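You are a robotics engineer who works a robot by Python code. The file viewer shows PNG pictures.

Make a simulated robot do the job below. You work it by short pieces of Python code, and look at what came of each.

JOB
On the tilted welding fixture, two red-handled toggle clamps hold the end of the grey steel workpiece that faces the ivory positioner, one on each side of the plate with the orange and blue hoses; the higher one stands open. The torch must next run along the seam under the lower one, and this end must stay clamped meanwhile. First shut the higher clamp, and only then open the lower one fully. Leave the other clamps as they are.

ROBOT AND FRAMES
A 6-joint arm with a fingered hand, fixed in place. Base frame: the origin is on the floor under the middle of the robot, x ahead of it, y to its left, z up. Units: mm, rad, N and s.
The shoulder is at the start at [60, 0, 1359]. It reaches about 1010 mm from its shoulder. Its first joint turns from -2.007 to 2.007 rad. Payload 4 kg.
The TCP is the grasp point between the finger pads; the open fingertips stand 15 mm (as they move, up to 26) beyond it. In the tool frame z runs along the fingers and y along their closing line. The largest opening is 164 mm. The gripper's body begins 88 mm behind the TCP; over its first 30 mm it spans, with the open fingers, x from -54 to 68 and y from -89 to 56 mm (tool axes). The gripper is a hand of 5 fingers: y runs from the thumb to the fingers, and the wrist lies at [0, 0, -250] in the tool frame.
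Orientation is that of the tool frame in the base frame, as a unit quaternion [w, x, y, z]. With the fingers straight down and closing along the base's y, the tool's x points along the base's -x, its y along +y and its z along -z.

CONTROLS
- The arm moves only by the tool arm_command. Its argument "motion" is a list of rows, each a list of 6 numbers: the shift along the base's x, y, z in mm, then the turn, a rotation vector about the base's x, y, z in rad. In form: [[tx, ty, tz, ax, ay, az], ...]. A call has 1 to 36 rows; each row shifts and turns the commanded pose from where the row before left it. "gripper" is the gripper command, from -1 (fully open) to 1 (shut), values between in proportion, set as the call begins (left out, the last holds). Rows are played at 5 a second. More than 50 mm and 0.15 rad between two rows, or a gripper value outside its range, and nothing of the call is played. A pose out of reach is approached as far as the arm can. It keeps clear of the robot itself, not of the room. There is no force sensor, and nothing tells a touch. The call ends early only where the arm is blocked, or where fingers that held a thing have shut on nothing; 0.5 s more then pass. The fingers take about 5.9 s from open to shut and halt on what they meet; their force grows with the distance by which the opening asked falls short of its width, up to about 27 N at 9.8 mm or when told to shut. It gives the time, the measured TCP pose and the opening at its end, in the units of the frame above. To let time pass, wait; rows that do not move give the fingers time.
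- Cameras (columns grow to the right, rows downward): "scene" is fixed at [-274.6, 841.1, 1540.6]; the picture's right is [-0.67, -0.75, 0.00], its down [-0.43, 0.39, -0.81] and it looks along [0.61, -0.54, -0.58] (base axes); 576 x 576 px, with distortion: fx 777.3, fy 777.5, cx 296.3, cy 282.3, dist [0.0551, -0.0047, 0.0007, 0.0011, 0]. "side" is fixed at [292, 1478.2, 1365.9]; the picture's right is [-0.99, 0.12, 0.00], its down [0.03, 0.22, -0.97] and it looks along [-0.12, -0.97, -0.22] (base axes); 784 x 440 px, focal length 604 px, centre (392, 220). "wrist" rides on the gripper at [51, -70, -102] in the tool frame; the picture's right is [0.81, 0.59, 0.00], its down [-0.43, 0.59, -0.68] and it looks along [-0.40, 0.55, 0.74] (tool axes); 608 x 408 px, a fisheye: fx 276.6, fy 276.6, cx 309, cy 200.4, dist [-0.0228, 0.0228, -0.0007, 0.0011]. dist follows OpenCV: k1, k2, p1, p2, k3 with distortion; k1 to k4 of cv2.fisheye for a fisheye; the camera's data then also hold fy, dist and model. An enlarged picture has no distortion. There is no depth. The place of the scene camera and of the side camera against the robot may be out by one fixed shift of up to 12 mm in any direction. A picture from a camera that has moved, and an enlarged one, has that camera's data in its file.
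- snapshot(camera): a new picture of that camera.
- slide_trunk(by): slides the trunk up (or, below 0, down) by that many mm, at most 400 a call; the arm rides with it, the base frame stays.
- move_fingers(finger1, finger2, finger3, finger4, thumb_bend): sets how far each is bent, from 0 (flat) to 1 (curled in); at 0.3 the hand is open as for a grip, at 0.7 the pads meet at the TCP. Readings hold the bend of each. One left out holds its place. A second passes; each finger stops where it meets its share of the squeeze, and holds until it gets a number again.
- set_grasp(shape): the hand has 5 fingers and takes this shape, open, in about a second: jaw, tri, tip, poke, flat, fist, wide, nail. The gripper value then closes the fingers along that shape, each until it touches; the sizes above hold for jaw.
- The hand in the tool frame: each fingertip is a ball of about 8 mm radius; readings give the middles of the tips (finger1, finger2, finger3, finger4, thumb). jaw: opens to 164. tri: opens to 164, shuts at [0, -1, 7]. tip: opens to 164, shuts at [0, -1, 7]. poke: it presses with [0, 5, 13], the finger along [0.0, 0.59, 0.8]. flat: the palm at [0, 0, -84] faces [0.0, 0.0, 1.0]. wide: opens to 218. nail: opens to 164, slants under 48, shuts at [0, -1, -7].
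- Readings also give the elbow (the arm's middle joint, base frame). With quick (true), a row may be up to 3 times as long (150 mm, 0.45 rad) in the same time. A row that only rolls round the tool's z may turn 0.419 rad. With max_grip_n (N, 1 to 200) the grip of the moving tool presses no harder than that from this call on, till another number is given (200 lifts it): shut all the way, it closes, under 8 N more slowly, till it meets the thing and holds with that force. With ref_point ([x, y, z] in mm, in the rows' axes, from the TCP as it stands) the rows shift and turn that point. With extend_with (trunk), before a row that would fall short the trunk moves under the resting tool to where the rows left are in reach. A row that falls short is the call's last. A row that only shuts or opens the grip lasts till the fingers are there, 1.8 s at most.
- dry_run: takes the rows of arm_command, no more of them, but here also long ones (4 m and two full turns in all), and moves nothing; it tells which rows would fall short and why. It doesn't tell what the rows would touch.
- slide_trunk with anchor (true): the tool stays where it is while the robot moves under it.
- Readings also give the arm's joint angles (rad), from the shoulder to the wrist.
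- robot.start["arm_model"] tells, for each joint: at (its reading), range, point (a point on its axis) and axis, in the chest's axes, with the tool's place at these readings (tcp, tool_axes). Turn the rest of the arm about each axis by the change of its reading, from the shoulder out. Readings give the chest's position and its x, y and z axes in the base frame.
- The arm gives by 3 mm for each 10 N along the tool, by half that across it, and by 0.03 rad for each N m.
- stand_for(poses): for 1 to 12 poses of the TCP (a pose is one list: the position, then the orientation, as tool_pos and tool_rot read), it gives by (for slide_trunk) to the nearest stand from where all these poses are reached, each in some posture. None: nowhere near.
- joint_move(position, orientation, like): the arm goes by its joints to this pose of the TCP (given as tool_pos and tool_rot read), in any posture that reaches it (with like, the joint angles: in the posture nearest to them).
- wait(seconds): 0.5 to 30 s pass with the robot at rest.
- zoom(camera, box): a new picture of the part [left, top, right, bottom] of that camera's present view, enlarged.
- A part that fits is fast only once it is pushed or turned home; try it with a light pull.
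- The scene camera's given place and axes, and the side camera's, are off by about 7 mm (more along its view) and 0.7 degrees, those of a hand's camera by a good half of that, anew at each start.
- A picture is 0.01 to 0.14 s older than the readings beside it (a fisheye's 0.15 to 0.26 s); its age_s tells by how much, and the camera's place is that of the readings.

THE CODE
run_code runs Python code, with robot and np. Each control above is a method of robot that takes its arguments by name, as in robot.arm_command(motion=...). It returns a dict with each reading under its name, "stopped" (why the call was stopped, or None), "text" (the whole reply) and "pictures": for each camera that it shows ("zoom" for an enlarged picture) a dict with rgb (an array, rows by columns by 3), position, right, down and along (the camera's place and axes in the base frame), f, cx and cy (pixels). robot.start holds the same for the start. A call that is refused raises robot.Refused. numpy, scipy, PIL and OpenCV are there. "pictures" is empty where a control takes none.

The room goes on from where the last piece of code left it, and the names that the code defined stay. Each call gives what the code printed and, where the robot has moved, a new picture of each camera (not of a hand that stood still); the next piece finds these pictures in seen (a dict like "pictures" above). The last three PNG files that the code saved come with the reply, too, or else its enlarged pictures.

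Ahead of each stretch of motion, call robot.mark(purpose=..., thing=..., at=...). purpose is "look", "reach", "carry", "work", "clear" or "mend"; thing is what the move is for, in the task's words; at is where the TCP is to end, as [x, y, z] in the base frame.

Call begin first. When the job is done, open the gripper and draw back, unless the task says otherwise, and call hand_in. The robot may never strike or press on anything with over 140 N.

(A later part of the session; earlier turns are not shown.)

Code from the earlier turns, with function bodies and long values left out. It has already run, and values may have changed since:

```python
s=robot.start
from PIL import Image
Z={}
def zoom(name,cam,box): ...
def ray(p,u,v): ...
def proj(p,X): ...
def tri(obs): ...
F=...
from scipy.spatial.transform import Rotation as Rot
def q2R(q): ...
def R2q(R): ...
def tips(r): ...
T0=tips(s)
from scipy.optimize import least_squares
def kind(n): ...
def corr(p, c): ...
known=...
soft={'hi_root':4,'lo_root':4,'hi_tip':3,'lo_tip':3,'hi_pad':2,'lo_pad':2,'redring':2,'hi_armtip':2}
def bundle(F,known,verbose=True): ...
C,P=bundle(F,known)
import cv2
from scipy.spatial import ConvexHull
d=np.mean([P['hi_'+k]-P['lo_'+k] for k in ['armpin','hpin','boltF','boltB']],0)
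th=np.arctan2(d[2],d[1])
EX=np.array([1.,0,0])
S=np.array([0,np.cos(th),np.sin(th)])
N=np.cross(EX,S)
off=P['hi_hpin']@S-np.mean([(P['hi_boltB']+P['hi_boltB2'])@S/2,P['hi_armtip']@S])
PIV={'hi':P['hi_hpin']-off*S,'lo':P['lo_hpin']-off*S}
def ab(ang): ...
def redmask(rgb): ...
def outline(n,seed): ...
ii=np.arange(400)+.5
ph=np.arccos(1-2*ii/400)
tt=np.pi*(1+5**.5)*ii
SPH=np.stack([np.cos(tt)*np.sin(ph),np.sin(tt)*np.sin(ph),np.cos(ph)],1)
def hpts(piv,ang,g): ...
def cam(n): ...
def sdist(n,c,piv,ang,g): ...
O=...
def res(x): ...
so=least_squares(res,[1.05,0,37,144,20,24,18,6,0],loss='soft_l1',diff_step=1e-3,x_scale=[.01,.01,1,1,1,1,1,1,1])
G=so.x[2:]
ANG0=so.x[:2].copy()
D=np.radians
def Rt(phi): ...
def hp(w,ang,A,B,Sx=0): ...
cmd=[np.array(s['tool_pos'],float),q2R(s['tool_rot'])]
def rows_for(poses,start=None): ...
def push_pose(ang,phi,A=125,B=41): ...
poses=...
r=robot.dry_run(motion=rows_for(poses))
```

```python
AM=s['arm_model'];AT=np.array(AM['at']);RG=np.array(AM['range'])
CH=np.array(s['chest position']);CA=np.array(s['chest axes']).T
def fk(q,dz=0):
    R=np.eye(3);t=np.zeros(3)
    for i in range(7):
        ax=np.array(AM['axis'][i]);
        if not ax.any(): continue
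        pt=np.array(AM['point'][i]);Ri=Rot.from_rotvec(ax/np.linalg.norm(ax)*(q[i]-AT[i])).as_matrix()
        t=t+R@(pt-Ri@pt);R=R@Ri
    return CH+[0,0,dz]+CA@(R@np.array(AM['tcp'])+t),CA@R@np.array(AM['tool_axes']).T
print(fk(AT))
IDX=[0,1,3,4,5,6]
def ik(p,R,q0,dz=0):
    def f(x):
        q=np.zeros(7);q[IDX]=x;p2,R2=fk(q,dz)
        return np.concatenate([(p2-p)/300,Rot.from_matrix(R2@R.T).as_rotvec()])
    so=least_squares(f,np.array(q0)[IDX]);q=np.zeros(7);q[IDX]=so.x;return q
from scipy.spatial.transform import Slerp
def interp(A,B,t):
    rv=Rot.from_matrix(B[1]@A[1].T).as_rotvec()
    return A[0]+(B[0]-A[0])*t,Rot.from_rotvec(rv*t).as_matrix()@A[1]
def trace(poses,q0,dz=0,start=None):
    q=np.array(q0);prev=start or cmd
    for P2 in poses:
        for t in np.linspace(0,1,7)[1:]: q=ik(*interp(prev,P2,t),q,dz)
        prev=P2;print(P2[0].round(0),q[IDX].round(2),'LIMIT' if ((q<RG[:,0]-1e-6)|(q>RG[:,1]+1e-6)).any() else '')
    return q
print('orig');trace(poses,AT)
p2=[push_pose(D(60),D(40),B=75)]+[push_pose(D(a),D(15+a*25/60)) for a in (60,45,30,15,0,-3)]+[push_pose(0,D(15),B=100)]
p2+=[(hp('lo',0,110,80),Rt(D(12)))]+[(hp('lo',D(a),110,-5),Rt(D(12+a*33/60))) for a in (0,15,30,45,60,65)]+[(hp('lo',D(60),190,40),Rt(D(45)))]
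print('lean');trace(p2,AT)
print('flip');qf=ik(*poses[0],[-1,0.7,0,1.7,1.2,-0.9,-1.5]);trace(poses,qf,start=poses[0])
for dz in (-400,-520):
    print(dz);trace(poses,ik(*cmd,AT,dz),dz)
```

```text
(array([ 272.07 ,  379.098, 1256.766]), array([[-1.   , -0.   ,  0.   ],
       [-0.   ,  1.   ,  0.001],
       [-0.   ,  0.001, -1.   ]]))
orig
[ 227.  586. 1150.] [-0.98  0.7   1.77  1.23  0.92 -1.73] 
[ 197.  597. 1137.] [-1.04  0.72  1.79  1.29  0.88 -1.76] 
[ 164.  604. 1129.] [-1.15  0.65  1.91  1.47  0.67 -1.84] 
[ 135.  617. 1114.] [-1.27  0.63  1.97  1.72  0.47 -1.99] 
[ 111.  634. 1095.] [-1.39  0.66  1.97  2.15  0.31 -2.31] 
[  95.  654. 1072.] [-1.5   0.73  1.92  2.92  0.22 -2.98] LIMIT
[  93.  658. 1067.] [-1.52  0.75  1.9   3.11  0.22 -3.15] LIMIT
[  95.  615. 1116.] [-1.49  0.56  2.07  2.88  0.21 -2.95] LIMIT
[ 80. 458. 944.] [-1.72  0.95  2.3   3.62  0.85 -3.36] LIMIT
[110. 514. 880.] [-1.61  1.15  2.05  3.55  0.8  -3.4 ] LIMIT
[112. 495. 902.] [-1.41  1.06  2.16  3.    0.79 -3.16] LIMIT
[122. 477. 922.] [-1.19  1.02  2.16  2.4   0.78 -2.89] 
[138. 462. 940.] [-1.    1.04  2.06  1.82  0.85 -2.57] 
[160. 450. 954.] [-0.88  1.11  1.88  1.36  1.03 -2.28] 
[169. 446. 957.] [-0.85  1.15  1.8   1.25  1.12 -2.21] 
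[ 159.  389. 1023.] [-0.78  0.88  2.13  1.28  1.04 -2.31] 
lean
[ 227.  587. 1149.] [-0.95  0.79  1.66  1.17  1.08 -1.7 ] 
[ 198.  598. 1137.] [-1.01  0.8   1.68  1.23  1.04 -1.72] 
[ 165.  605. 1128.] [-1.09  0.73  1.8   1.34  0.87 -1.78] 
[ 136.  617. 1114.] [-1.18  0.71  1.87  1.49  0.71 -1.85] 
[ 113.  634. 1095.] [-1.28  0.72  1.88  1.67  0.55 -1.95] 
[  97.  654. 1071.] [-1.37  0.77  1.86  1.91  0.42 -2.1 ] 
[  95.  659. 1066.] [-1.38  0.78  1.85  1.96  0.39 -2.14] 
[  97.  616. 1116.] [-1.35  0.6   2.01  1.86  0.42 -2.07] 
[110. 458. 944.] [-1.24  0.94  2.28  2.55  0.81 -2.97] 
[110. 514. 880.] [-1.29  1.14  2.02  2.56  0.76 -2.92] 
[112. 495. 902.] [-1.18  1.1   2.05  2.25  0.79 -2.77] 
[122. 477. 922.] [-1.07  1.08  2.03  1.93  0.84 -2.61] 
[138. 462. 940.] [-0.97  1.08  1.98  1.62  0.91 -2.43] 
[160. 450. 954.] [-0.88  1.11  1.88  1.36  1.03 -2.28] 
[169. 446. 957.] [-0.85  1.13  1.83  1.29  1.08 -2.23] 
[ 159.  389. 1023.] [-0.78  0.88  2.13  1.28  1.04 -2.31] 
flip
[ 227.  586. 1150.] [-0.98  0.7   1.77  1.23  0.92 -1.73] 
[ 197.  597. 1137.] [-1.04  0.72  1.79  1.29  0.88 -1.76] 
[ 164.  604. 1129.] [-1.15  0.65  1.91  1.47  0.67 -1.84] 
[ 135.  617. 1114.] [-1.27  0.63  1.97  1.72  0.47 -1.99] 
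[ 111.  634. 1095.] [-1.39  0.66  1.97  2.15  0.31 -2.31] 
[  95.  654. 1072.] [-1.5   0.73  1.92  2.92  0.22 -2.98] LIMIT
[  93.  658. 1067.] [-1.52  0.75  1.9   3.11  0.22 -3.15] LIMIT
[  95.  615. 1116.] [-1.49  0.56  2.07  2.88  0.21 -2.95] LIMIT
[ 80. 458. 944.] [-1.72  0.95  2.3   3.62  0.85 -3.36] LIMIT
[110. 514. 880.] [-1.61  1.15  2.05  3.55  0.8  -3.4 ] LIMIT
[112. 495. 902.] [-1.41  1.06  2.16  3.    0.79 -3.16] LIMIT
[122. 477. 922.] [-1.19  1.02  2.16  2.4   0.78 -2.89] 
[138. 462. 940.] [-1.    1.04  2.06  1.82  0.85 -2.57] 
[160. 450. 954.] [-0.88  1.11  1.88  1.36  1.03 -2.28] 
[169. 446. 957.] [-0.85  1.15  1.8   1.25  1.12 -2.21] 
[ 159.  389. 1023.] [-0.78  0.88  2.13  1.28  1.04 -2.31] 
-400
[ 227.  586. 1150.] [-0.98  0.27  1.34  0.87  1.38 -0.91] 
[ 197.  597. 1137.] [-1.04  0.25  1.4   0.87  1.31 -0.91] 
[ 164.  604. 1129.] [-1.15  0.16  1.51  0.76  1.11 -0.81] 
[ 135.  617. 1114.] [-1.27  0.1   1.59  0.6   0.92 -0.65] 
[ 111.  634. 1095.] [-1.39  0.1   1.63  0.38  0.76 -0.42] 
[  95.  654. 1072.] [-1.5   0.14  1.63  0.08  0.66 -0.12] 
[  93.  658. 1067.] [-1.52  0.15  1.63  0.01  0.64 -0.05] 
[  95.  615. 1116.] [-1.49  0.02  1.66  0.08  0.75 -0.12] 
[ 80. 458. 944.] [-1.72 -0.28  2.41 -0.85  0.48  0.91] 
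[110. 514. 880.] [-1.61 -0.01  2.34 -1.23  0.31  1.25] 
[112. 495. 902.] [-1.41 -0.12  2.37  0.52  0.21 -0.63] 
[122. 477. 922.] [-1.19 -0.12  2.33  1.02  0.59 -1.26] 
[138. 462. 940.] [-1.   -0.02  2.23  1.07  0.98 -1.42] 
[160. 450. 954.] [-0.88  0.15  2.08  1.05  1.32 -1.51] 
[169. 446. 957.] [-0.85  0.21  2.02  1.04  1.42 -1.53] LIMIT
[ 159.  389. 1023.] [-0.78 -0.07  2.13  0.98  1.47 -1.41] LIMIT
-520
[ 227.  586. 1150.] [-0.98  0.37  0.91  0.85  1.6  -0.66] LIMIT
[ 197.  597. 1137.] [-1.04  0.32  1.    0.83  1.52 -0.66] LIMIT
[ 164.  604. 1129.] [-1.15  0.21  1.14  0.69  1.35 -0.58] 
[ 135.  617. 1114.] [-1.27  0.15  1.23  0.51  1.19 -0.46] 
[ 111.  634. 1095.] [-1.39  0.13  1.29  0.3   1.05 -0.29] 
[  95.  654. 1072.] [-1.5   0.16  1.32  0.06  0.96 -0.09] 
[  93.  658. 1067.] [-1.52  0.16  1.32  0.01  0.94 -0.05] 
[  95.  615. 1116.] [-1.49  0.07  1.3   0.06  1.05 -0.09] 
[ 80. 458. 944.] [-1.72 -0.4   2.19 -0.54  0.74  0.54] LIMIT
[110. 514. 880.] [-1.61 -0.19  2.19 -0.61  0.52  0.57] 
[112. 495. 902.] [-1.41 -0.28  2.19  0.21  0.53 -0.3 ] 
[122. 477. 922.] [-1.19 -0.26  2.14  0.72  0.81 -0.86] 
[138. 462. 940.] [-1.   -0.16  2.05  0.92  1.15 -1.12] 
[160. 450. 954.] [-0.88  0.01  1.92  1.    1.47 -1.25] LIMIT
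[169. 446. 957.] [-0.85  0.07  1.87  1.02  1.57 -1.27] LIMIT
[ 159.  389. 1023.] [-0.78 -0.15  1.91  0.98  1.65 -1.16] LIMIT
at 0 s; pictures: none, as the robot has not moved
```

```python
def Rt(phi):
    a,b=ab(phi);return np.stack([S,-a,-b],1)
print(np.linalg.det(Rt(.2)))
phi_hi=lambda a: D(13+a*29/60)
p3=[push_pose(D(60),phi_hi(60),B=68)]+[push_pose(D(a),phi_hi(a)) for a in (60,45,30,15,0,-5)]+[push_pose(0,D(13),B=90)]
p3+=[(hp('lo',0,112,75),Rt(D(12)))]+[(hp('lo',D(a),122,20.4)+33*Rt(D(12+a*42/60))[:,2],Rt(D(12+a*42/60))) for a in (0,15,30,45,60,64)]+[(hp('lo',D(60),140,110),Rt(D(54)))]
trace(p3,AT)
print(robot.dry_run(motion=rows_for(p3))['text'])
def ease(n):
    t=np.arange(1,n+1)/n;return t*t*(3-2*t)
def bez(P0,P1,P2,t): return (1-t)**2*P0+2*t*(1-t)*P1+t*t*P2
goal=p3[0];ctrl=goal[0]-70*goal[1][:,2]
app=[(bez(cmd[0],ctrl,goal[0],t),interp(cmd,goal,t)[1]) for t in ease(27)]
rw=np.array(rows_for(app));print(np.linalg.norm(rw[:,:3],axis=1).max(),np.linalg.norm(rw[:,3:],axis=1).max())
print(robot.dry_run(motion=rw.tolist())['text'])
H=hpts(PIV['hi'],D(60),G)
FA=D(np.array([-18,54,126,198,270.]))
for i,(p,R) in enumerate(app):
    rr=max(8,90-82*(i*.2)/5.9);tp=p+np.stack([rr*np.cos(FA),rr*np.sin(FA),np.full(5,18)],1)@R.T
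    if i%2==0: print(i,p.round(0),round(rr),np.linalg.norm(tp[:,None]-H[None],axis=2).min().round(0),(tp@N).min().round(0))
```

```text
1.0
[ 222.  589. 1147.] [-0.96  0.81  1.63  1.17  1.12 -0.12] 
[ 198.  598. 1136.] [-1.    0.82  1.65  1.21  1.08 -0.14] 
[ 165.  605. 1128.] [-1.09  0.74  1.79  1.33  0.89 -0.2 ] 
[ 136.  617. 1114.] [-1.18  0.71  1.87  1.49  0.71 -0.28] 
[ 113.  634. 1095.] [-1.29  0.71  1.89  1.7   0.53 -0.39] 
[  97.  654. 1071.] [-1.38  0.76  1.87  1.98  0.38 -0.59] 
[  94.  661. 1063.] [-1.41  0.78  1.85  2.11  0.34 -0.69] 
[  97.  622. 1108.] [-1.37  0.62  2.    1.95  0.38 -0.56] 
[108. 461. 940.] [-1.25  0.95  2.27  2.55  0.8  -1.4 ] 
[ 91. 518. 875.] [-1.34  1.16  2.01  2.61  0.76 -1.36] 
[ 95. 497. 899.] [-1.21  1.12  2.03  2.22  0.8  -1.17] 
[106. 477. 922.] [-1.08  1.1   2.    1.84  0.88 -0.97] 
[125. 460. 942.] [-0.96  1.12  1.91  1.5   1.   -0.78] 
[150. 447. 957.] [-0.88  1.18  1.77  1.24  1.17 -0.62] 
[157. 445. 960.] [-0.86  1.2   1.72  1.18  1.22 -0.58] 
[ 245.  395. 1017.] [-0.66  1.05  1.77  0.99  1.27 -0.52] 
every row is in reach
fingertips at the last pose, as now bent (base frame): [[222.0, 444.0, 1088.0], [282.0, 473.0, 1005.0], [282.0, 393.0, 936.0], [222.0, 315.0, 976.0], [186.0, 347.0, 1070.0]]
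14.869623966860436 0.08723016797350411
every row is in reach
fingertips at the last pose, as now bent (base frame): [[196.0, 641.0, 1214.0], [271.0, 661.0, 1142.0], [271.0, 581.0, 1073.0], [196.0, 513.0, 1103.0], [149.0, 550.0, 1189.0]]
0 [ 273.  385. 1255.] 90 173.0 634.0
2 [ 273.  395. 1251.] 84 167.0 627.0
4 [ 272.  413. 1243.] 79 153.0 612.0
6 [ 270.  437. 1233.] 73 136.0 592.0
8 [ 268.  463. 1221.] 68 118.0 569.0
10 [ 264.  490. 1209.] 62 102.0 545.0
12 [ 259.  515. 1197.] 57 89.0 522.0
14 [ 253.  537. 1185.] 51 75.0 502.0
16 [ 247.  555. 1174.] 46 59.0 485.0
18 [ 239.  568. 1165.] 40 48.0 472.0
20 [ 233.  578. 1157.] 34 39.0 463.0
22 [ 227.  584. 1151.] 29 27.0 457.0
24 [ 223.  588. 1148.] 23 20.0 455.0
26 [ 222.  589. 1147.] 18 19.0 457.0
at 0 s; pictures: scene, wrist, side
```

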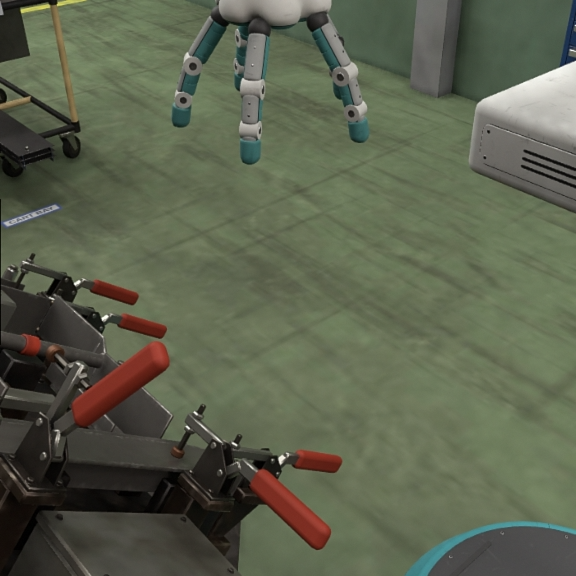

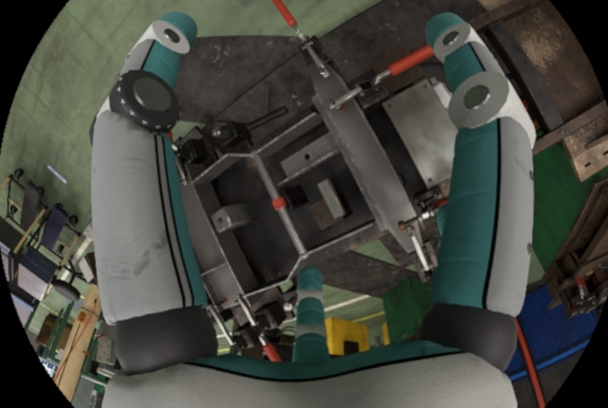

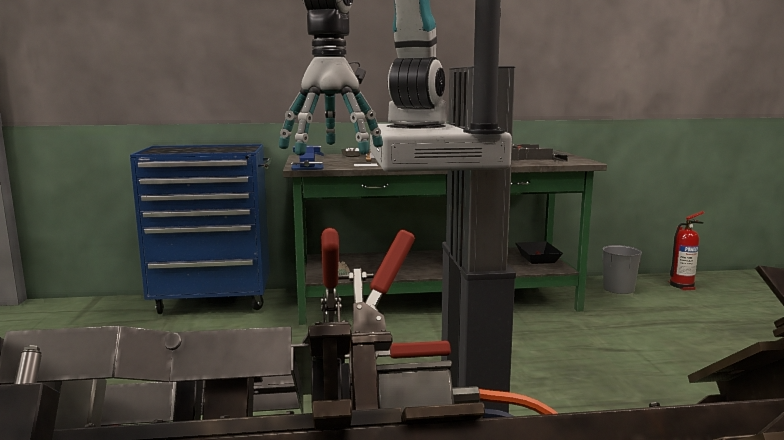

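```python
def go(poses,**kw):
    global cmd,last
    r=robot.arm_command(motion=rows_for(poses),**kw);last=r
    cmd=[poses[-1][0].copy(),poses[-1][1].copy()]
    print(r['text']);print('stopped',r['stopped'])
    e=np.array(r['tool_pos'])-cmd[0];er=Rot.from_matrix(q2R(r['tool_rot'])@cmd[1].T).as_rotvec()
    print('err x,S,N',np.array([e@EX,e@S,e@N]),'tool',e@cmd[1],'rot',np.array([er@EX,er@S,er@N]))
    return r
robot.mark(purpose='reach',thing='red handle of the higher toggle clamp',at=goal[0].round(1).tolist())
r1=go(app,gripper=1)
zoom('sc_1','scene',[90,220,290,420]);zoom('si_1','side',[300,170,460,260]);zoom('wr_1','wrist',[200,60,420,280])
```

```text
t: 6.7
tool_pos: [218.7, 586.0, 1147.8]
tool_rot: [-0.466, 0.531, 0.707, -0.005]
width: 0.1
shape: jaw
bend: [0.66, 0.67, 0.67, 0.66, 0.7]
fingertips: [[6.1, -1.8, 10.9], [7.2, 10.3, 8.5], [-5.7, 8.9, 9.7], [-6.7, -1.5, 11.4], [0.0, -10.0, 9.2]]
joint angles: [-0.955, 0.792, 0.0, 1.665, 1.176, 1.108, -0.136]
elbow: [219.6, 224.5, 1578.6]
joints allow a turn about the tool's z of: [3.142, -2.793]
trunk travel left (down, up): [-887.0, 103.0]
chest position: [2.4, 4.0, 1358.1]
chest axes: [[1.0, 0.0, -0.0008], [0.0, 1.0, -0.0028], [0.0008, 0.0028, 1.0]]
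stopped None
err x,S,N [-2.847 -1.485  2.786] tool [-1.485 -3.98  -0.166] rot [-0.002 -0.006  0.001]
sc_1 {'position': array([-274.6,  841.1, 1540.6]), 'right': array([-0.666, -0.746,  0.   ]), 'down': array([-0.433,  0.387, -0.814]), 'along': array([ 0.607, -0.542, -0.581]), 'f': 2242.3, 'cx': 593.6, 'cy': 179.6, 'age_s': 0.033, 'rgb': (576, 576, 3)}
si_1 {'position': array([ 292. , 1478.2, 1365.9]), 'right': array([-0.993,  0.12 ,  0.   ]), 'down': array([ 0.027,  0.222, -0.975]), 'along': array([-0.117, -0.968, -0.224]), 'f': 2955.1, 'cx': 450.7, 'cy': 244.4, 'age_s': 0.026, 'rgb': (440, 784, 3)}
wr_1 {'position': array([ 235.5,  545.1, 1275.5]), 'right': array([0.437, 0.868, 0.236]), 'down': array([ 0.896, -0.396, -0.2  ]), 'along': array([-0.08 ,  0.299, -0.951]), 'f': 650.4, 'cx': 300.7, 'cy': 395.6, 'age_s': 0.183, 'rgb': (608, 608, 3)}
at 7 s; pictures: scene, wrist, side, 025_zoom.png, 026_zoom.png, 027_zoom.png
```

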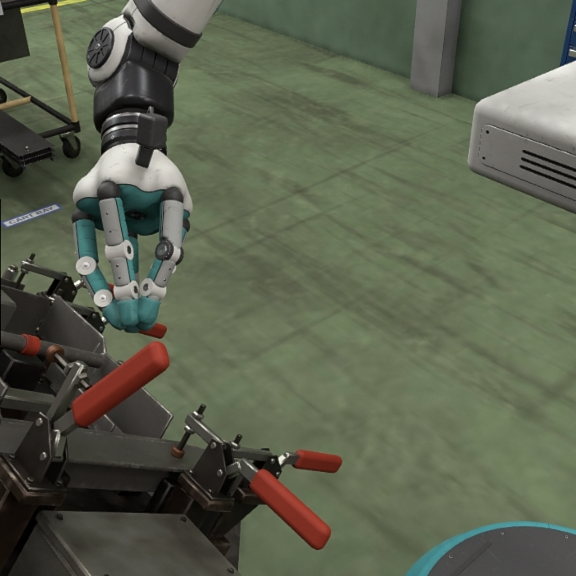

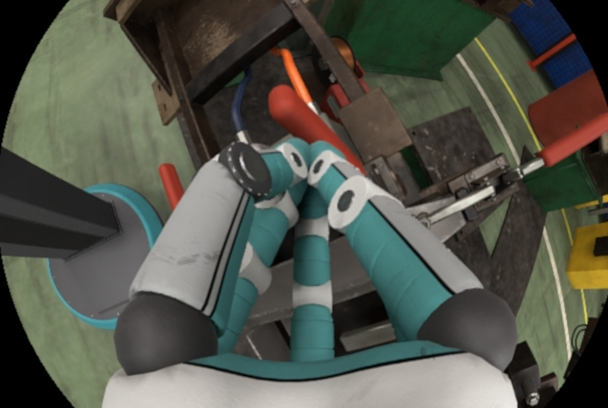

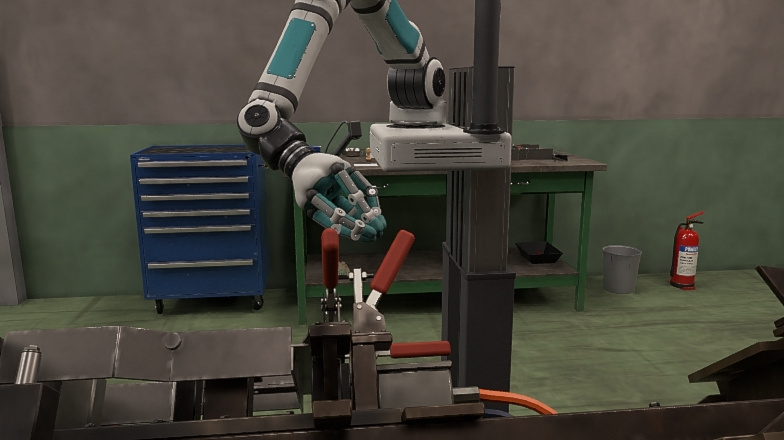

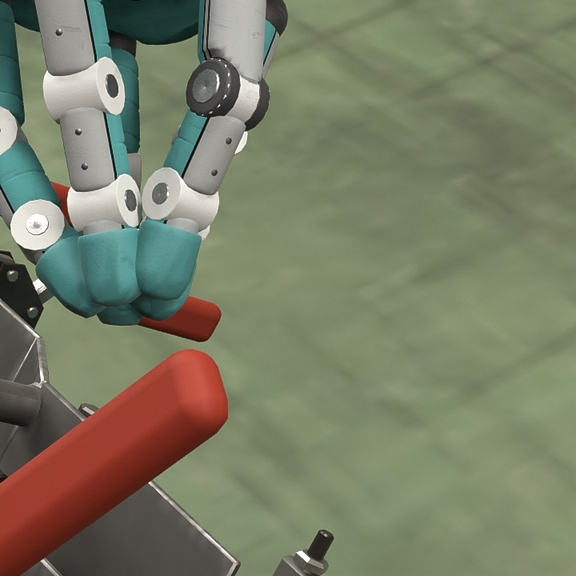

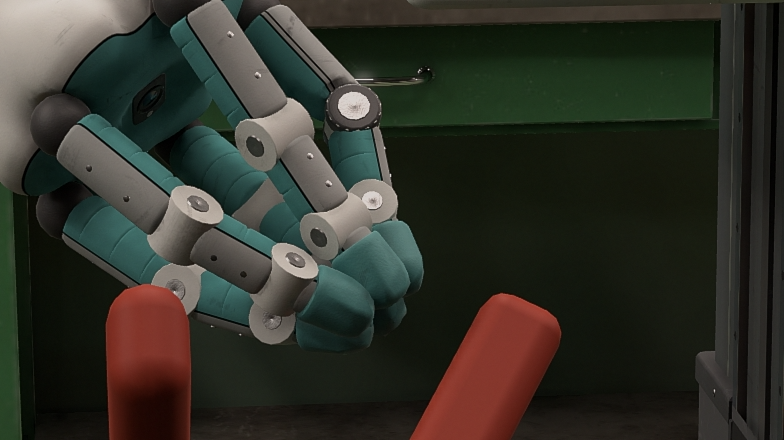

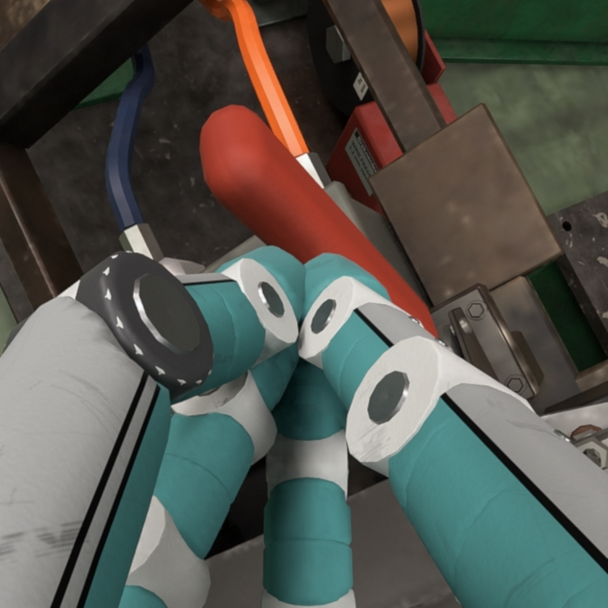

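```python
def overlay(n,r,angs,fn):
    p=cam(n);im=np.ascontiguousarray(Z[n]['rgb']).copy()
    for w,ang in angs.items():
        uv=proj(p,hpts(PIV[w],ang,G));h=uv[ConvexHull(uv).vertices]
        cv2.polylines(im,[h.round().astype(np.int32)],True,(0,255,255),1)
        for k in ('hpin','armpin','boltF','boltB'):
            cv2.circle(im,tuple(int(round(v)) for v in proj(p,P[w+'_'+k])),2,(255,255,0),-1)
    for t in tips(r):
        cv2.circle(im,tuple(int(round(v)) for v in proj(p,t)),int(8*p['f']/((t-p['position'])@p['along'])),(255,0,255),1)
    Image.fromarray(im).save(fn)
for n in ('sc_1','si_1','wr_1'): overlay(n,r1,{'hi':ANG0[0],'lo':0},'ov_'+n+'.png')
```

```text
at 7 s; pictures: ov_sc_1.png, ov_si_1.png, ov_wr_1.png
```

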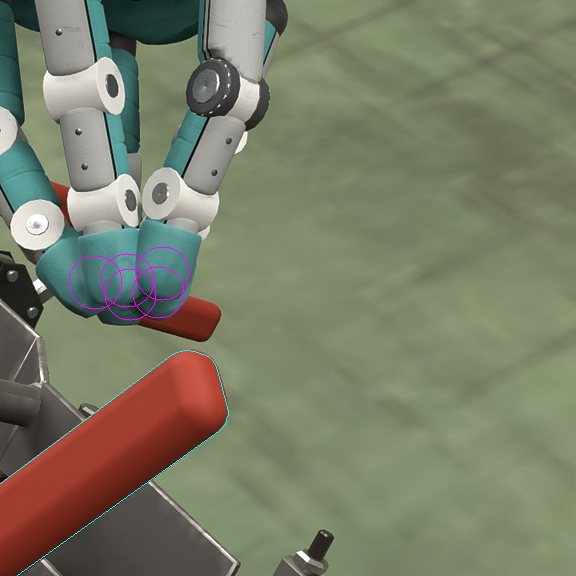

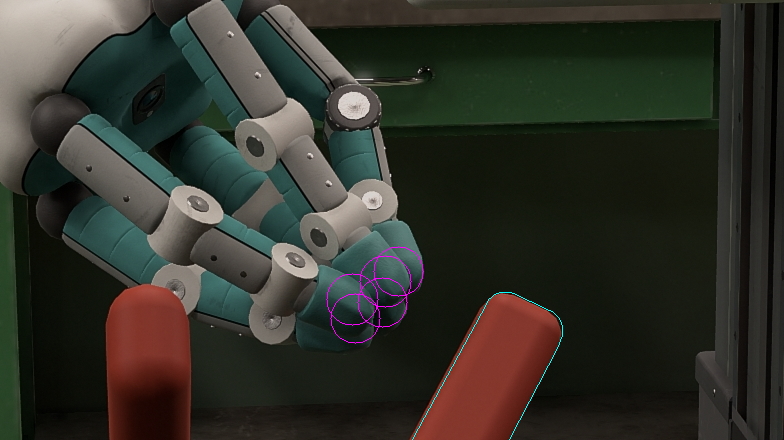

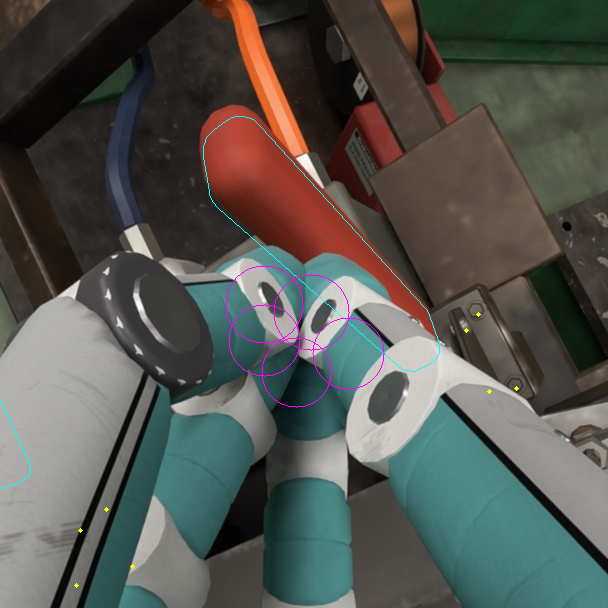

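```python
T1=tips(r1)
uvt=proj(cam('wr_1'),P['hi_tip'])+[-1,-9]
known2=known+[('sc_1',T1.mean(0),*(proj(cam('sc_1'),T1.mean(0))+[-2,2])),('si_1',T1.mean(0),*(proj(cam('si_1'),T1.mean(0))+[-1,4]))]
F['hi_boltB'].append(('wr_1',476,310));F['hi_boltF'].append(('wr_1',515,384));F['hi_hpin'].append(('wr_1',465,326));F['hi_tip'].append(('wr_1',*uvt))
Pold=P
C,P=bundle(F,known2)
d=np.mean([P['hi_'+k]-P['lo_'+k] for k in ['armpin','hpin','boltF','boltB']],0)
th=np.arctan2(d[2],d[1]);print(d,np.degrees(th))
S=np.array([0,np.cos(th),np.sin(th)]);N=np.cross(EX,S);FX=np.stack([EX,S,N])
for k in ('hi_hpin','hi_tip','lo_hpin','lo_tip'): print(k,FX@(P[k]-Pold[k]),FX@P[k])
PIV={'hi':P['hi_hpin']-10*S,'lo':P['lo_hpin']-10*S}
print('tcp',FX@np.array(r1['tool_pos']))
```

```text
[[ 2.204 -3.078  3.125 16.388 -7.806  1.965]
 [ 0.342  2.491  9.759 -0.574 -4.576  1.428]
 [-0.277  1.247  3.321  1.155  1.79   4.392]]
hi_armpin [ 245.1  681.2 1056.9] [0.8 1.  1. ] [[0.0, 0.2], [-0.1, -0.2]]
hi_hpin [ 219.4  693.2 1043.5] [0.7 0.9 1. ] [[-0.1, 0.1], [0.1, -0.1], [-0.1, 0.1]]
hi_tip [ 165.7  597.6 1139.6] [1.4 1.5 1.5] [[-0.2, -0.2], [0.4, -0.0], [-0.1, 0.3]]
hi_root [ 217.2  658.6 1068.5] [2.4 2.7 2.7] [[-0.2, -1.3], [0.8, 1.0]]
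hi_boltF [ 249.9  709.1 1032.3] [0.7 1.  1. ] [[-0.1, -0.1], [0.1, 0.1], [-0.1, 0.0]]
hi_boltB [ 214.4  709.3 1032.2] [0.7 1.  1. ] [[0.2, -0.1], [0.1, 0.1], [0.2, 0.0]]
hi_armtip [ 244.5  633.7 1096.1] [0.9 1.3 1.1] [[0.3, -0.1], [-0.3, 0.3], [0.3, 0.2]]
hi_boltB2 [ 214.   686.2 1011.6] [0.9 1.1 1.4] [[0.1, 0.1], [-0.0, 0.1]]
hi_pad [ 284.3  640.5 1087.7] [1.2 1.3 1.5] [[-0.2, -0.2], [0.1, -0.2]]
lo_armpin [245.  506.5 905.1] [1.2 1.1 1.8] [[0.2, 0.1], [-0.1, 0.2]]
lo_hpin [219.1 518.3 891.7] [1.2 1.1 1.8] [[0.2, 0.1], [-0.1, 0.2]]
lo_boltF [250.1 534.6 879.7] [1.2 1.2 2. ] [[-0.3, -0.1], [0.1, -0.3]]
lo_boltB [214.2 534.7 880.1] [1.2 1.2 1.9] [[-0.1, -0.0], [0.0, -0.1]]
lo_spindle [294.1 483.4 915.8] [1.2 1.1 1.9] [[0.3, 0.1], [-0.1, 0.3]]
lo_root [182.  497.2 900.7] [1.7 2.  2.5] [[0.3, 0.3], [0.0, 0.2], [-0.3, -0.2]]
lo_tip [ 75.1 498.3 900.8] [1.9 2.6 2.9] [[0.1, 0.6], [-0.4, -0.4]]
lo_pad [295.2 523.9 868. ] [1.7 1.5 2.7] [[-0.4, -0.2], [0.1, -0.4]]
plate_b1 [213.4 694.3 973. ] [1.  1.2 1.6] [[-0.1, -0.1], [0.0, -0.1]]
plate_b2 [213.3 571.7 866.9] [1.2 1.2 2. ] [[0.0, 0.0], [-0.0, 0.0]]
plate_b3 [131.  572.2 866.8] [1.3 1.2 1.9] [[0.2, 0.0], [-0.0, 0.1]]
redring [497.1 592.6 942.9] [2.5 1.9 3.2] [[-0.8, -0.8], [0.3, -1.5]]
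corner1 [696.9 471.  852.1] [4.6 2.1 4.8] [[0.0, 0.0], [-0.0, 0.1]]
corner2 [340.7 498.6 876. ] [1.4 1.3 2.4] [[-0.3, -0.1], [0.1, -0.3]]
[[-0.3, 0.1], [0.0, 0.5], [-0.1, 0.2], [-0.0, -0.4], [-0.5, 0.4], [0.2, 0.8], [-0.4, -0.2], [0.4, -0.0], [0.2, -0.5], [-0.6, -0.1], [0.3, -0.2], [-0.2, -0.2]]
[  0.105 174.669 152.089] 41.04711662580556
hi_hpin [-1.051  0.958  1.235] [ 219.422 1208.01   331.799]
hi_tip [-0.685  1.019  0.831] [ 165.701 1199.042  466.973]
lo_hpin [-0.648  1.034  0.879] [219.098 976.416 332.121]
lo_tip [-0.51   1.605  1.141] [ 75.148 967.325 352.16 ]
tcp [ 218.7   1195.68   480.822]
at 7 s; pictures: none, as the robot has not moved
```

```python
PIV={'hi':P['hi_hpin']-9.7*S,'lo':P['lo_hpin']-9.7*S}
cmd=[np.array(r1['tool_pos'],float),cmd[1]]
def push_pose(ang,phi,A=125,B=41):
    R=Rt(phi);return hp('hi',ang,A,B)-10.5*R[:,2],R
path=[]
for t in ease(22):
    a=71*(1-t)+(-0.8)*t
    if a>60: path.append(push_pose(D(60),phi_hi(60),A=125+4*(a-60)/11,B=41+24*(a-60)/11))
    else: path.append(push_pose(D(a),phi_hi(max(a,0))))
print(np.array(rows_for(path))[:4])
robot.mark(purpose='work',thing='red handle of the higher toggle clamp: push it shut',at=path[-1][0].round(1).tolist())
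r2=go(path)
zoom('sc_2','scene',[0,346,230,576]);zoom('si_2','side',[320,250,500,351]);zoom('wr_2','wrist',[230,70,450,290])
for n in ('sc_2','si_2','wr_2'): overlay(n,r2,{'hi':0,'lo':0},'ov_'+n+'.png')
```

```text
[[-1.197  0.414  3.53   0.001 -0.    -0.   ]
 [-2.119  1.145 -1.315  0.     0.     0.   ]
 [-3.362  1.818 -2.088  0.     0.     0.   ]
 [-4.468  2.415 -2.774  0.     0.     0.   ]]
t: 11.6
tool_pos: [98.5, 650.0, 1076.7]
tool_rot: [-0.32, 0.631, 0.685, 0.173]
width: 12.6
shape: jaw
bend: [0.69, 0.67, 0.68, 0.67, 0.63]
fingertips: [[1.2, -4.8, 7.7], [11.7, 4.2, 9.0], [0.4, 7.2, 10.2], [-10.7, -2.5, 8.3], [0.6, -19.0, 3.8]]
joint angles: [-1.382, 0.733, 0.0, 1.895, 1.993, 0.377, -0.6]
elbow: [111.6, 257.9, 1596.1]
joints allow a turn about the tool's z of: [3.491, -2.443]
trunk travel left (down, up): [-887.0, 103.0]
chest position: [-0.4, 2.4, 1358.5]
chest axes: [[1.0, -0.0002, -0.0002], [0.0002, 1.0, -0.0015], [0.0002, 0.0015, 1.0]]
stopped None
err x,S,N [ 2.276 -1.053  3.893] tool [-1.053  1.342 -4.305] rot [ 0.    -0.005 -0.001]
sc_2 {'position': array([-274.6,  841.1, 1540.6]), 'right': array([-0.666, -0.746,  0.   ]), 'down': array([-0.433,  0.387, -0.814]), 'along': array([ 0.607, -0.542, -0.581]), 'f': 1960.6, 'cx': 742.1, 'cy': -158.8, 'age_s': 0.053, 'rgb': (576, 576, 3)}
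si_2 {'position': array([ 292. , 1478.2, 1365.9]), 'right': array([-0.993,  0.12 ,  0.   ]), 'down': array([ 0.027,  0.222, -0.975]), 'along': array([-0.117, -0.968, -0.224]), 'f': 2632.7, 'cx': 313.6, 'cy': -130.6, 'age_s': 0.04, 'rgb': (440, 784, 3)}
wr_2 {'position': array([  50.5,  619.2, 1194.8]), 'right': array([0.572, 0.699, 0.429]), 'down': array([ 0.733, -0.671,  0.116]), 'along': array([ 0.369,  0.248, -0.896]), 'f': 645.0, 'cx': 208.3, 'cy': 367.6, 'age_s': 0.19, 'rgb': (608, 608, 3)}
at 12 s; pictures: scene, wrist, side, ov_sc_2.png, ov_si_2.png, ov_wr_2.png
```

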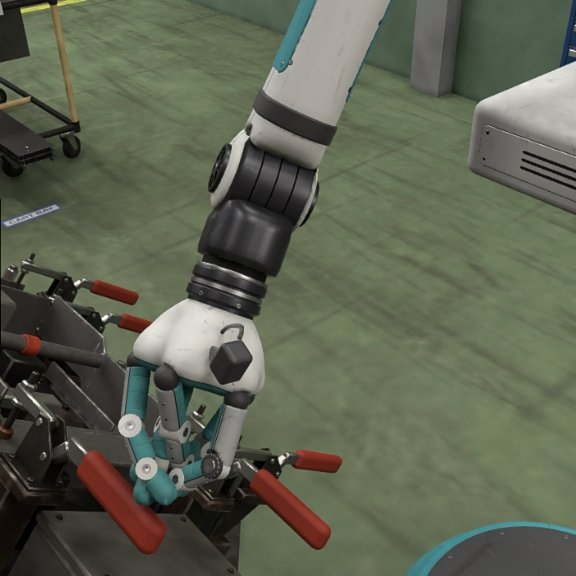

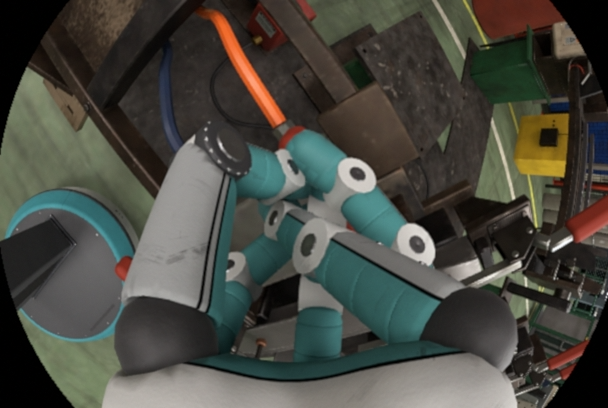

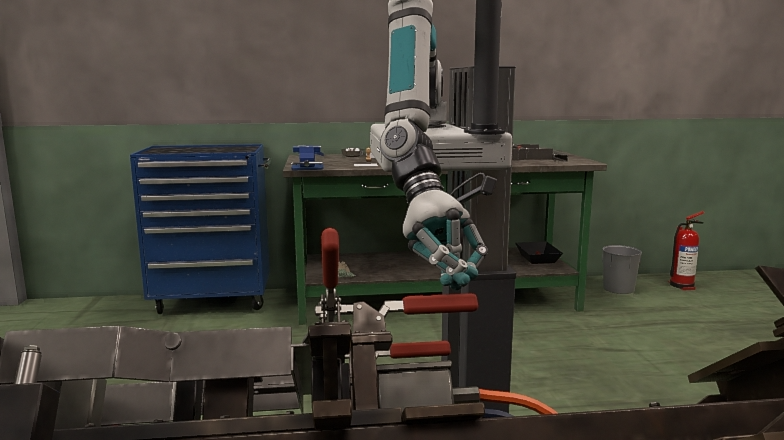

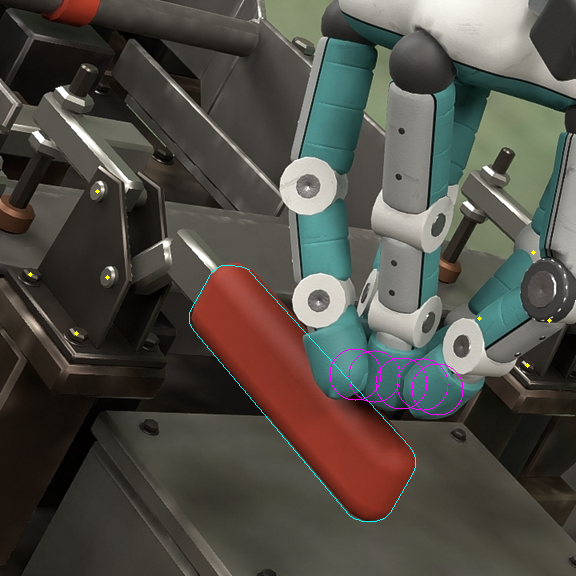

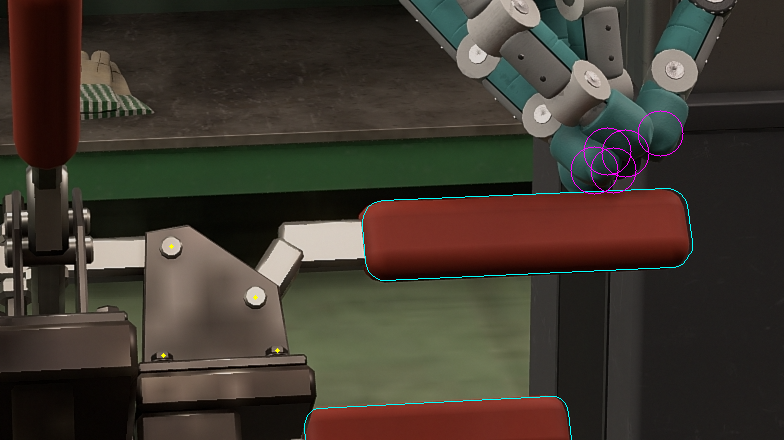

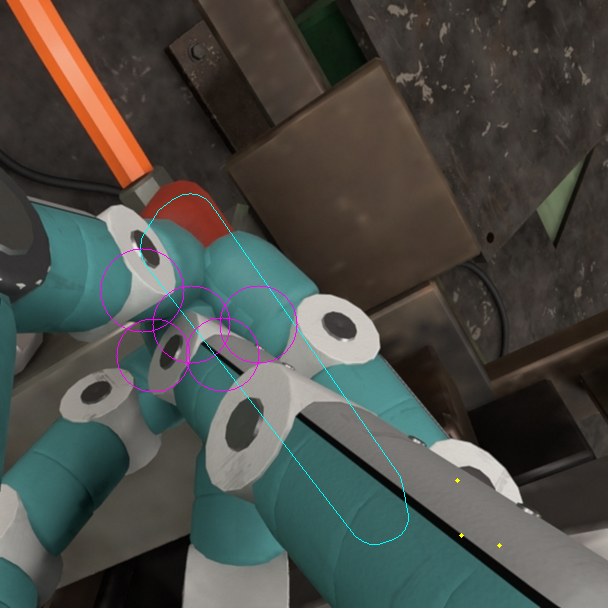

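```python
def res(x):
    return np.concatenate([sdist(n,c,PIV[w],x[0] if w=='hi' else x[1],x[2:]) for n,w,c in O])
def fit(f,x0,steps):
    x0=np.array(x0,float);steps=np.array(steps,float)
    def jac(x):
        return np.stack([(f(x+np.eye(len(x))[i]*steps[i])-f(x-np.eye(len(x))[i]*steps[i]))/(2*steps[i]) for i in range(len(x))],1)
    return least_squares(f,x0,jac=jac,loss='soft_l1',x_scale=steps)
so=fit(res,[1.05,0,37,144,20,25,17,6,0],[.002,.002]+[.2]*7)
print(np.degrees(so.x[:2]),so.x[2:],np.abs(so.fun).mean());G=so.x[2:];ANG0=so.x[:2].copy()
def angle(n,w,guess):
    seed=proj(cam(n),hp(w,D(guess),70,20));c=outline(n,seed)[::3]
    so=fit(lambda x:sdist(n,c,PIV[w],x[0],G),[D(guess)],[.002])
    return round(float(np.degrees(so.x[0])),2),round(float(np.median(np.abs(so.fun))),2)
print('hi now',angle('sc_2','hi',0),angle('si_2','hi',0))
print('lo ref',angle('sc_lo','lo',0),angle('si_hi2','lo',0))
print('hi open ref',angle('sc_hi','hi',60),angle('si_hi','hi',60))
zoom('si_2b','side',[340,285,490,369])
```

```text
[59.619  0.25 ] [ 37.607 144.329  20.394  25.072  15.839   6.025  -0.331] 1.9881727848316666
hi now (0.16, 0.98) (0.88, 3.61)
lo ref (0.07, 0.46) (0.82, 3.58)
hi open ref (59.55, 0.75) (60.14, 1.61)
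si_2b {'position': array([ 292. , 1478.2, 1365.9]), 'right': array([-0.993,  0.12 ,  0.   ]), 'down': array([ 0.027,  0.222, -0.975]), 'along': array([-0.117, -0.968, -0.224]), 'f': 3159.2, 'cx': 271.8, 'cy': -339.3, 'age_s': 0.041, 'rgb': (440, 784, 3)}
at 12 s; pictures: 034_zoom.png
```

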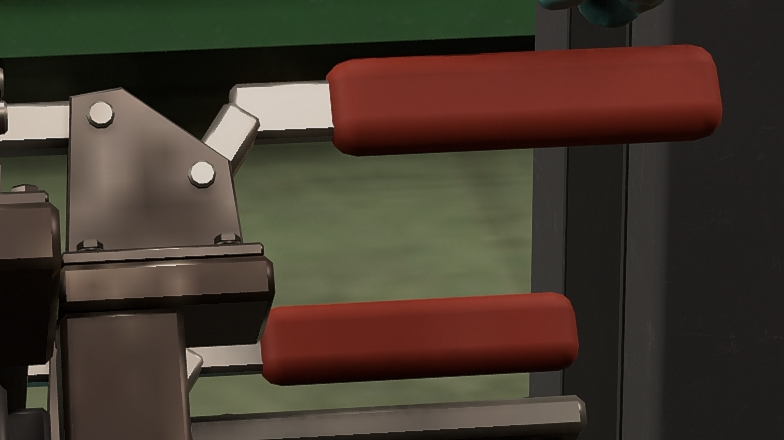

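```python
zoom('si_2c','side',[400,255,500,311])
zoom('sc_2c','scene',[100,450,200,550])
r=robot.snapshot(camera='wrist');print(r['text'])
print(proj(cam('si_2c'),tips(r2)),proj(cam('si_2b'),tips(r2)),proj(cam('si_2'),tips(r2)))
Image.fromarray(Z['si_2']['rgb']).save('a.png');Image.fromarray(Z['si_2c']['rgb']).save('b.png');Image.fromarray(Z['sc_2c']['rgb']).save('c.png')
```

```text
si_2c {'position': array([ 292. , 1478.2, 1365.9]), 'right': array([-0.993,  0.12 ,  0.   ]), 'down': array([ 0.027,  0.222, -0.975]), 'along': array([-0.117, -0.968, -0.224]), 'f': 4738.8, 'cx': -62.7, 'cy': -273.9, 'age_s': 0.041, 'rgb': (440, 784, 3)}
sc_2c {'position': array([-274.6,  841.1, 1540.6]), 'right': array([-0.666, -0.746,  0.   ]), 'down': array([-0.433,  0.387, -0.814]), 'along': array([ 0.607, -0.542, -0.581]), 'f': 4497.6, 'cx': 1129.7, 'cy': -962.5, 'age_s': 0.049, 'rgb': (576, 576, 3)}
taken
[[498.415 237.029]
 [465.942 233.786]
 [441.866 266.853]
 [476.12  266.999]
 [561.398 200.648]] [[645.877   1.32 ]
 [624.228  -0.843]
 [608.177  21.202]
 [631.013  21.299]
 [687.865 -22.935]] [[625.335 153.253]
 [607.294 151.451]
 [593.918 169.822]
 [612.948 169.903]
 [660.325 133.041]]
at 12 s; pictures: a.png, b.png, c.png
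```

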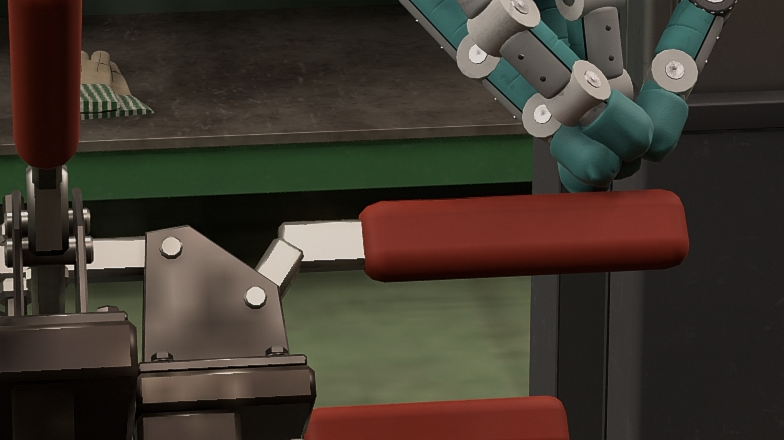

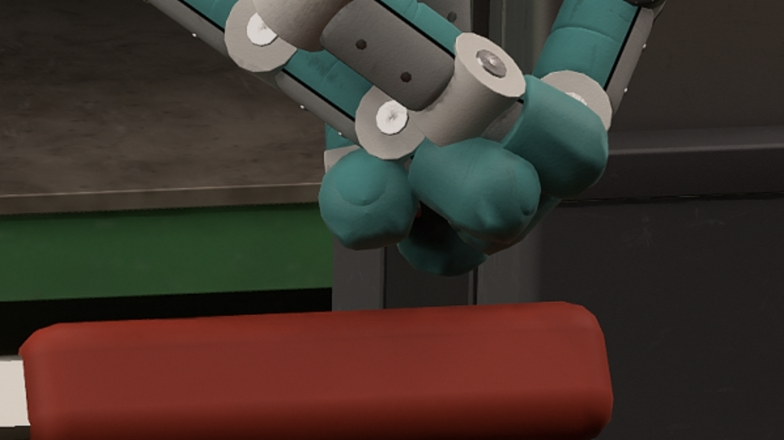

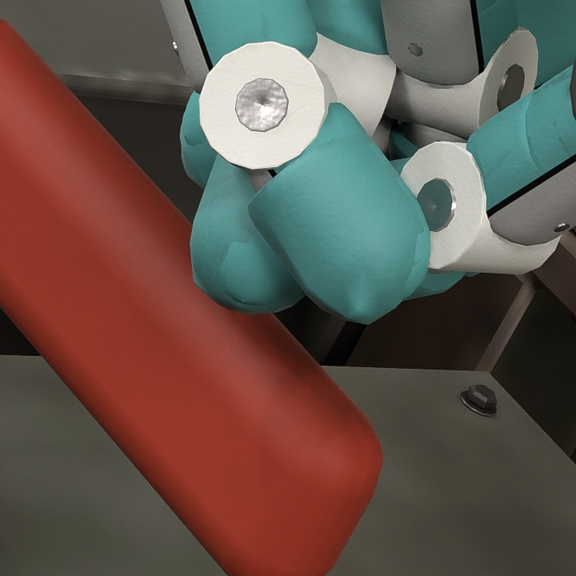

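```python
AG=119;DEPTH=33
phi_lo=lambda a: D(12+a*42/60)
def grip_pose(a,depth=DEPTH):
    R=Rt(phi_lo(a));return hp('lo',D(a),AG,20.4)+depth*R[:,2],R
pre=grip_pose(0,-58)
def bez3(P0,P1,P2,P3,t): return (1-t)**3*P0+3*t*(1-t)**2*P1+3*t*t*(1-t)*P2+t**3*P3
path=[(bez3(cmd[0],cmd[0]+70*N,pre[0]-45*pre[1][:,2],pre[0],t),interp(cmd,pre,t)[1]) for t in ease(17)]
print(np.array([FX@p for p,_ in path]).round(0))
dr=robot.dry_run(motion=rows_for(path));print(dr['text'])
assert 'every row is in reach' in dr['text']
robot.mark(purpose='reach',thing='red handle of the lower toggle clamp',at=grip_pose(0)[0].round(1).tolist())
r3=go(path,gripper=0.0)
zoom('sc_3','scene',[190,376,390,576]);zoom('si_3','side',[320,265,520,377]);zoom('wr_3','wrist',[200,50,460,310]);zoom('sc_3h','scene',[0,376,200,576])
for n in ('sc_3','si_3','wr_3'): overlay(n,r3,{'hi':0,'lo':0},'ov_'+n+'.png')
print('hi',angle('sc_3h','hi',0),angle('si_3','hi',0))
```

```text
[[  96. 1198.  383.]
 [  96. 1197.  389.]
 [  97. 1194.  397.]
 [  98. 1186.  407.]
 [  99. 1172.  416.]
 [ 101. 1152.  425.]
 [ 104. 1127.  432.]
 [ 106. 1098.  437.]
 [ 109. 1067.  439.]
 [ 111. 1038.  438.]
 [ 113. 1013.  435.]
 [ 114.  993.  431.]
 [ 114.  979.  425.]
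 [ 114.  971.  419.]
 [ 113.  968.  414.]
 [ 112.  967.  411.]
 [ 112.  967.  409.]]
every row is in reach
fingertips at the last pose, as now bent (base frame): [[113.0, 441.0, 934.0], [97.0, 463.0, 958.0], [111.0, 471.0, 953.0], [131.0, 459.0, 948.0], [109.0, 458.0, 946.0]]
t: 16.6
tool_pos: [113.3, 459.4, 944.6]
tool_rot: [-0.316, 0.635, 0.683, 0.176]
width: 83.2
shape: jaw
bend: [0.5, 0.5, 0.5, 0.5, 0.5]
fingertips: [[45.7, -15.8, 7.3], [29.2, 40.3, 7.5], [-29.3, 39.4, 5.9], [-47.8, -14.4, 5.8], [0.0, -49.1, 6.5]]
joint angles: [-1.229, 0.939, 0.0, 2.281, 2.534, 0.806, -1.398]
elbow: [166.3, 291.4, 1536.6]
joints allow a turn about the tool's z of: [4.363, -1.571]
trunk travel left (down, up): [-887.0, 103.0]
chest position: [-0.1, 3.4, 1358.0]
chest axes: [[1.0, 0.0, -0.0002], [0.0, 1.0, -0.0027], [0.0002, 0.0027, 1.0]]
stopped None
err x,S,N [1.144 0.049 1.457] tool [ 0.049  0.816 -1.663] rot [-0.002  0.    -0.006]
sc_3 {'position': array([-274.6,  841.1, 1540.6]), 'right': array([-0.666, -0.746,  0.   ]), 'down': array([-0.433,  0.387, -0.814]), 'along': array([ 0.607, -0.542, -0.581]), 'f': 2242.3, 'cx': 306.1, 'cy': -266.9, 'age_s': 0.033, 'rgb': (576, 576, 3)}
si_3 {'position': array([ 292. , 1478.2, 1365.9]), 'right': array([-0.993,  0.12 ,  0.   ]), 'down': array([ 0.027,  0.222, -0.975]), 'along': array([-0.117, -0.968, -0.224]), 'f': 2369.4, 'cx': 282.2, 'cy': -175.9, 'age_s': 0.025, 'rgb': (440, 784, 3)}
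wr_3 {'position': array([  67.1,  424.1, 1065.5]), 'right': array([0.579, 0.689, 0.436]), 'down': array([ 0.722, -0.682,  0.12 ]), 'along': array([ 0.38 ,  0.245, -0.892]), 'f': 522.1, 'cx': 245.4, 'cy': 360.5, 'age_s': 0.182, 'rgb': (608, 608, 3)}
sc_3h {'position': array([-274.6,  841.1, 1540.6]), 'right': array([-0.666, -0.746,  0.   ]), 'down': array([-0.433,  0.387, -0.814]), 'along': array([ 0.607, -0.542, -0.581]), 'f': 2256.2, 'cx': 853.5, 'cy': -269.1, 'age_s': 0.033, 'rgb': (576, 576, 3)}
hi (0.36, 1.21) (0.91, 3.56)
at 17 s; pictures: scene, wrist, side, ov_sc_3.png, ov_si_3.png, ov_wr_3.png
```

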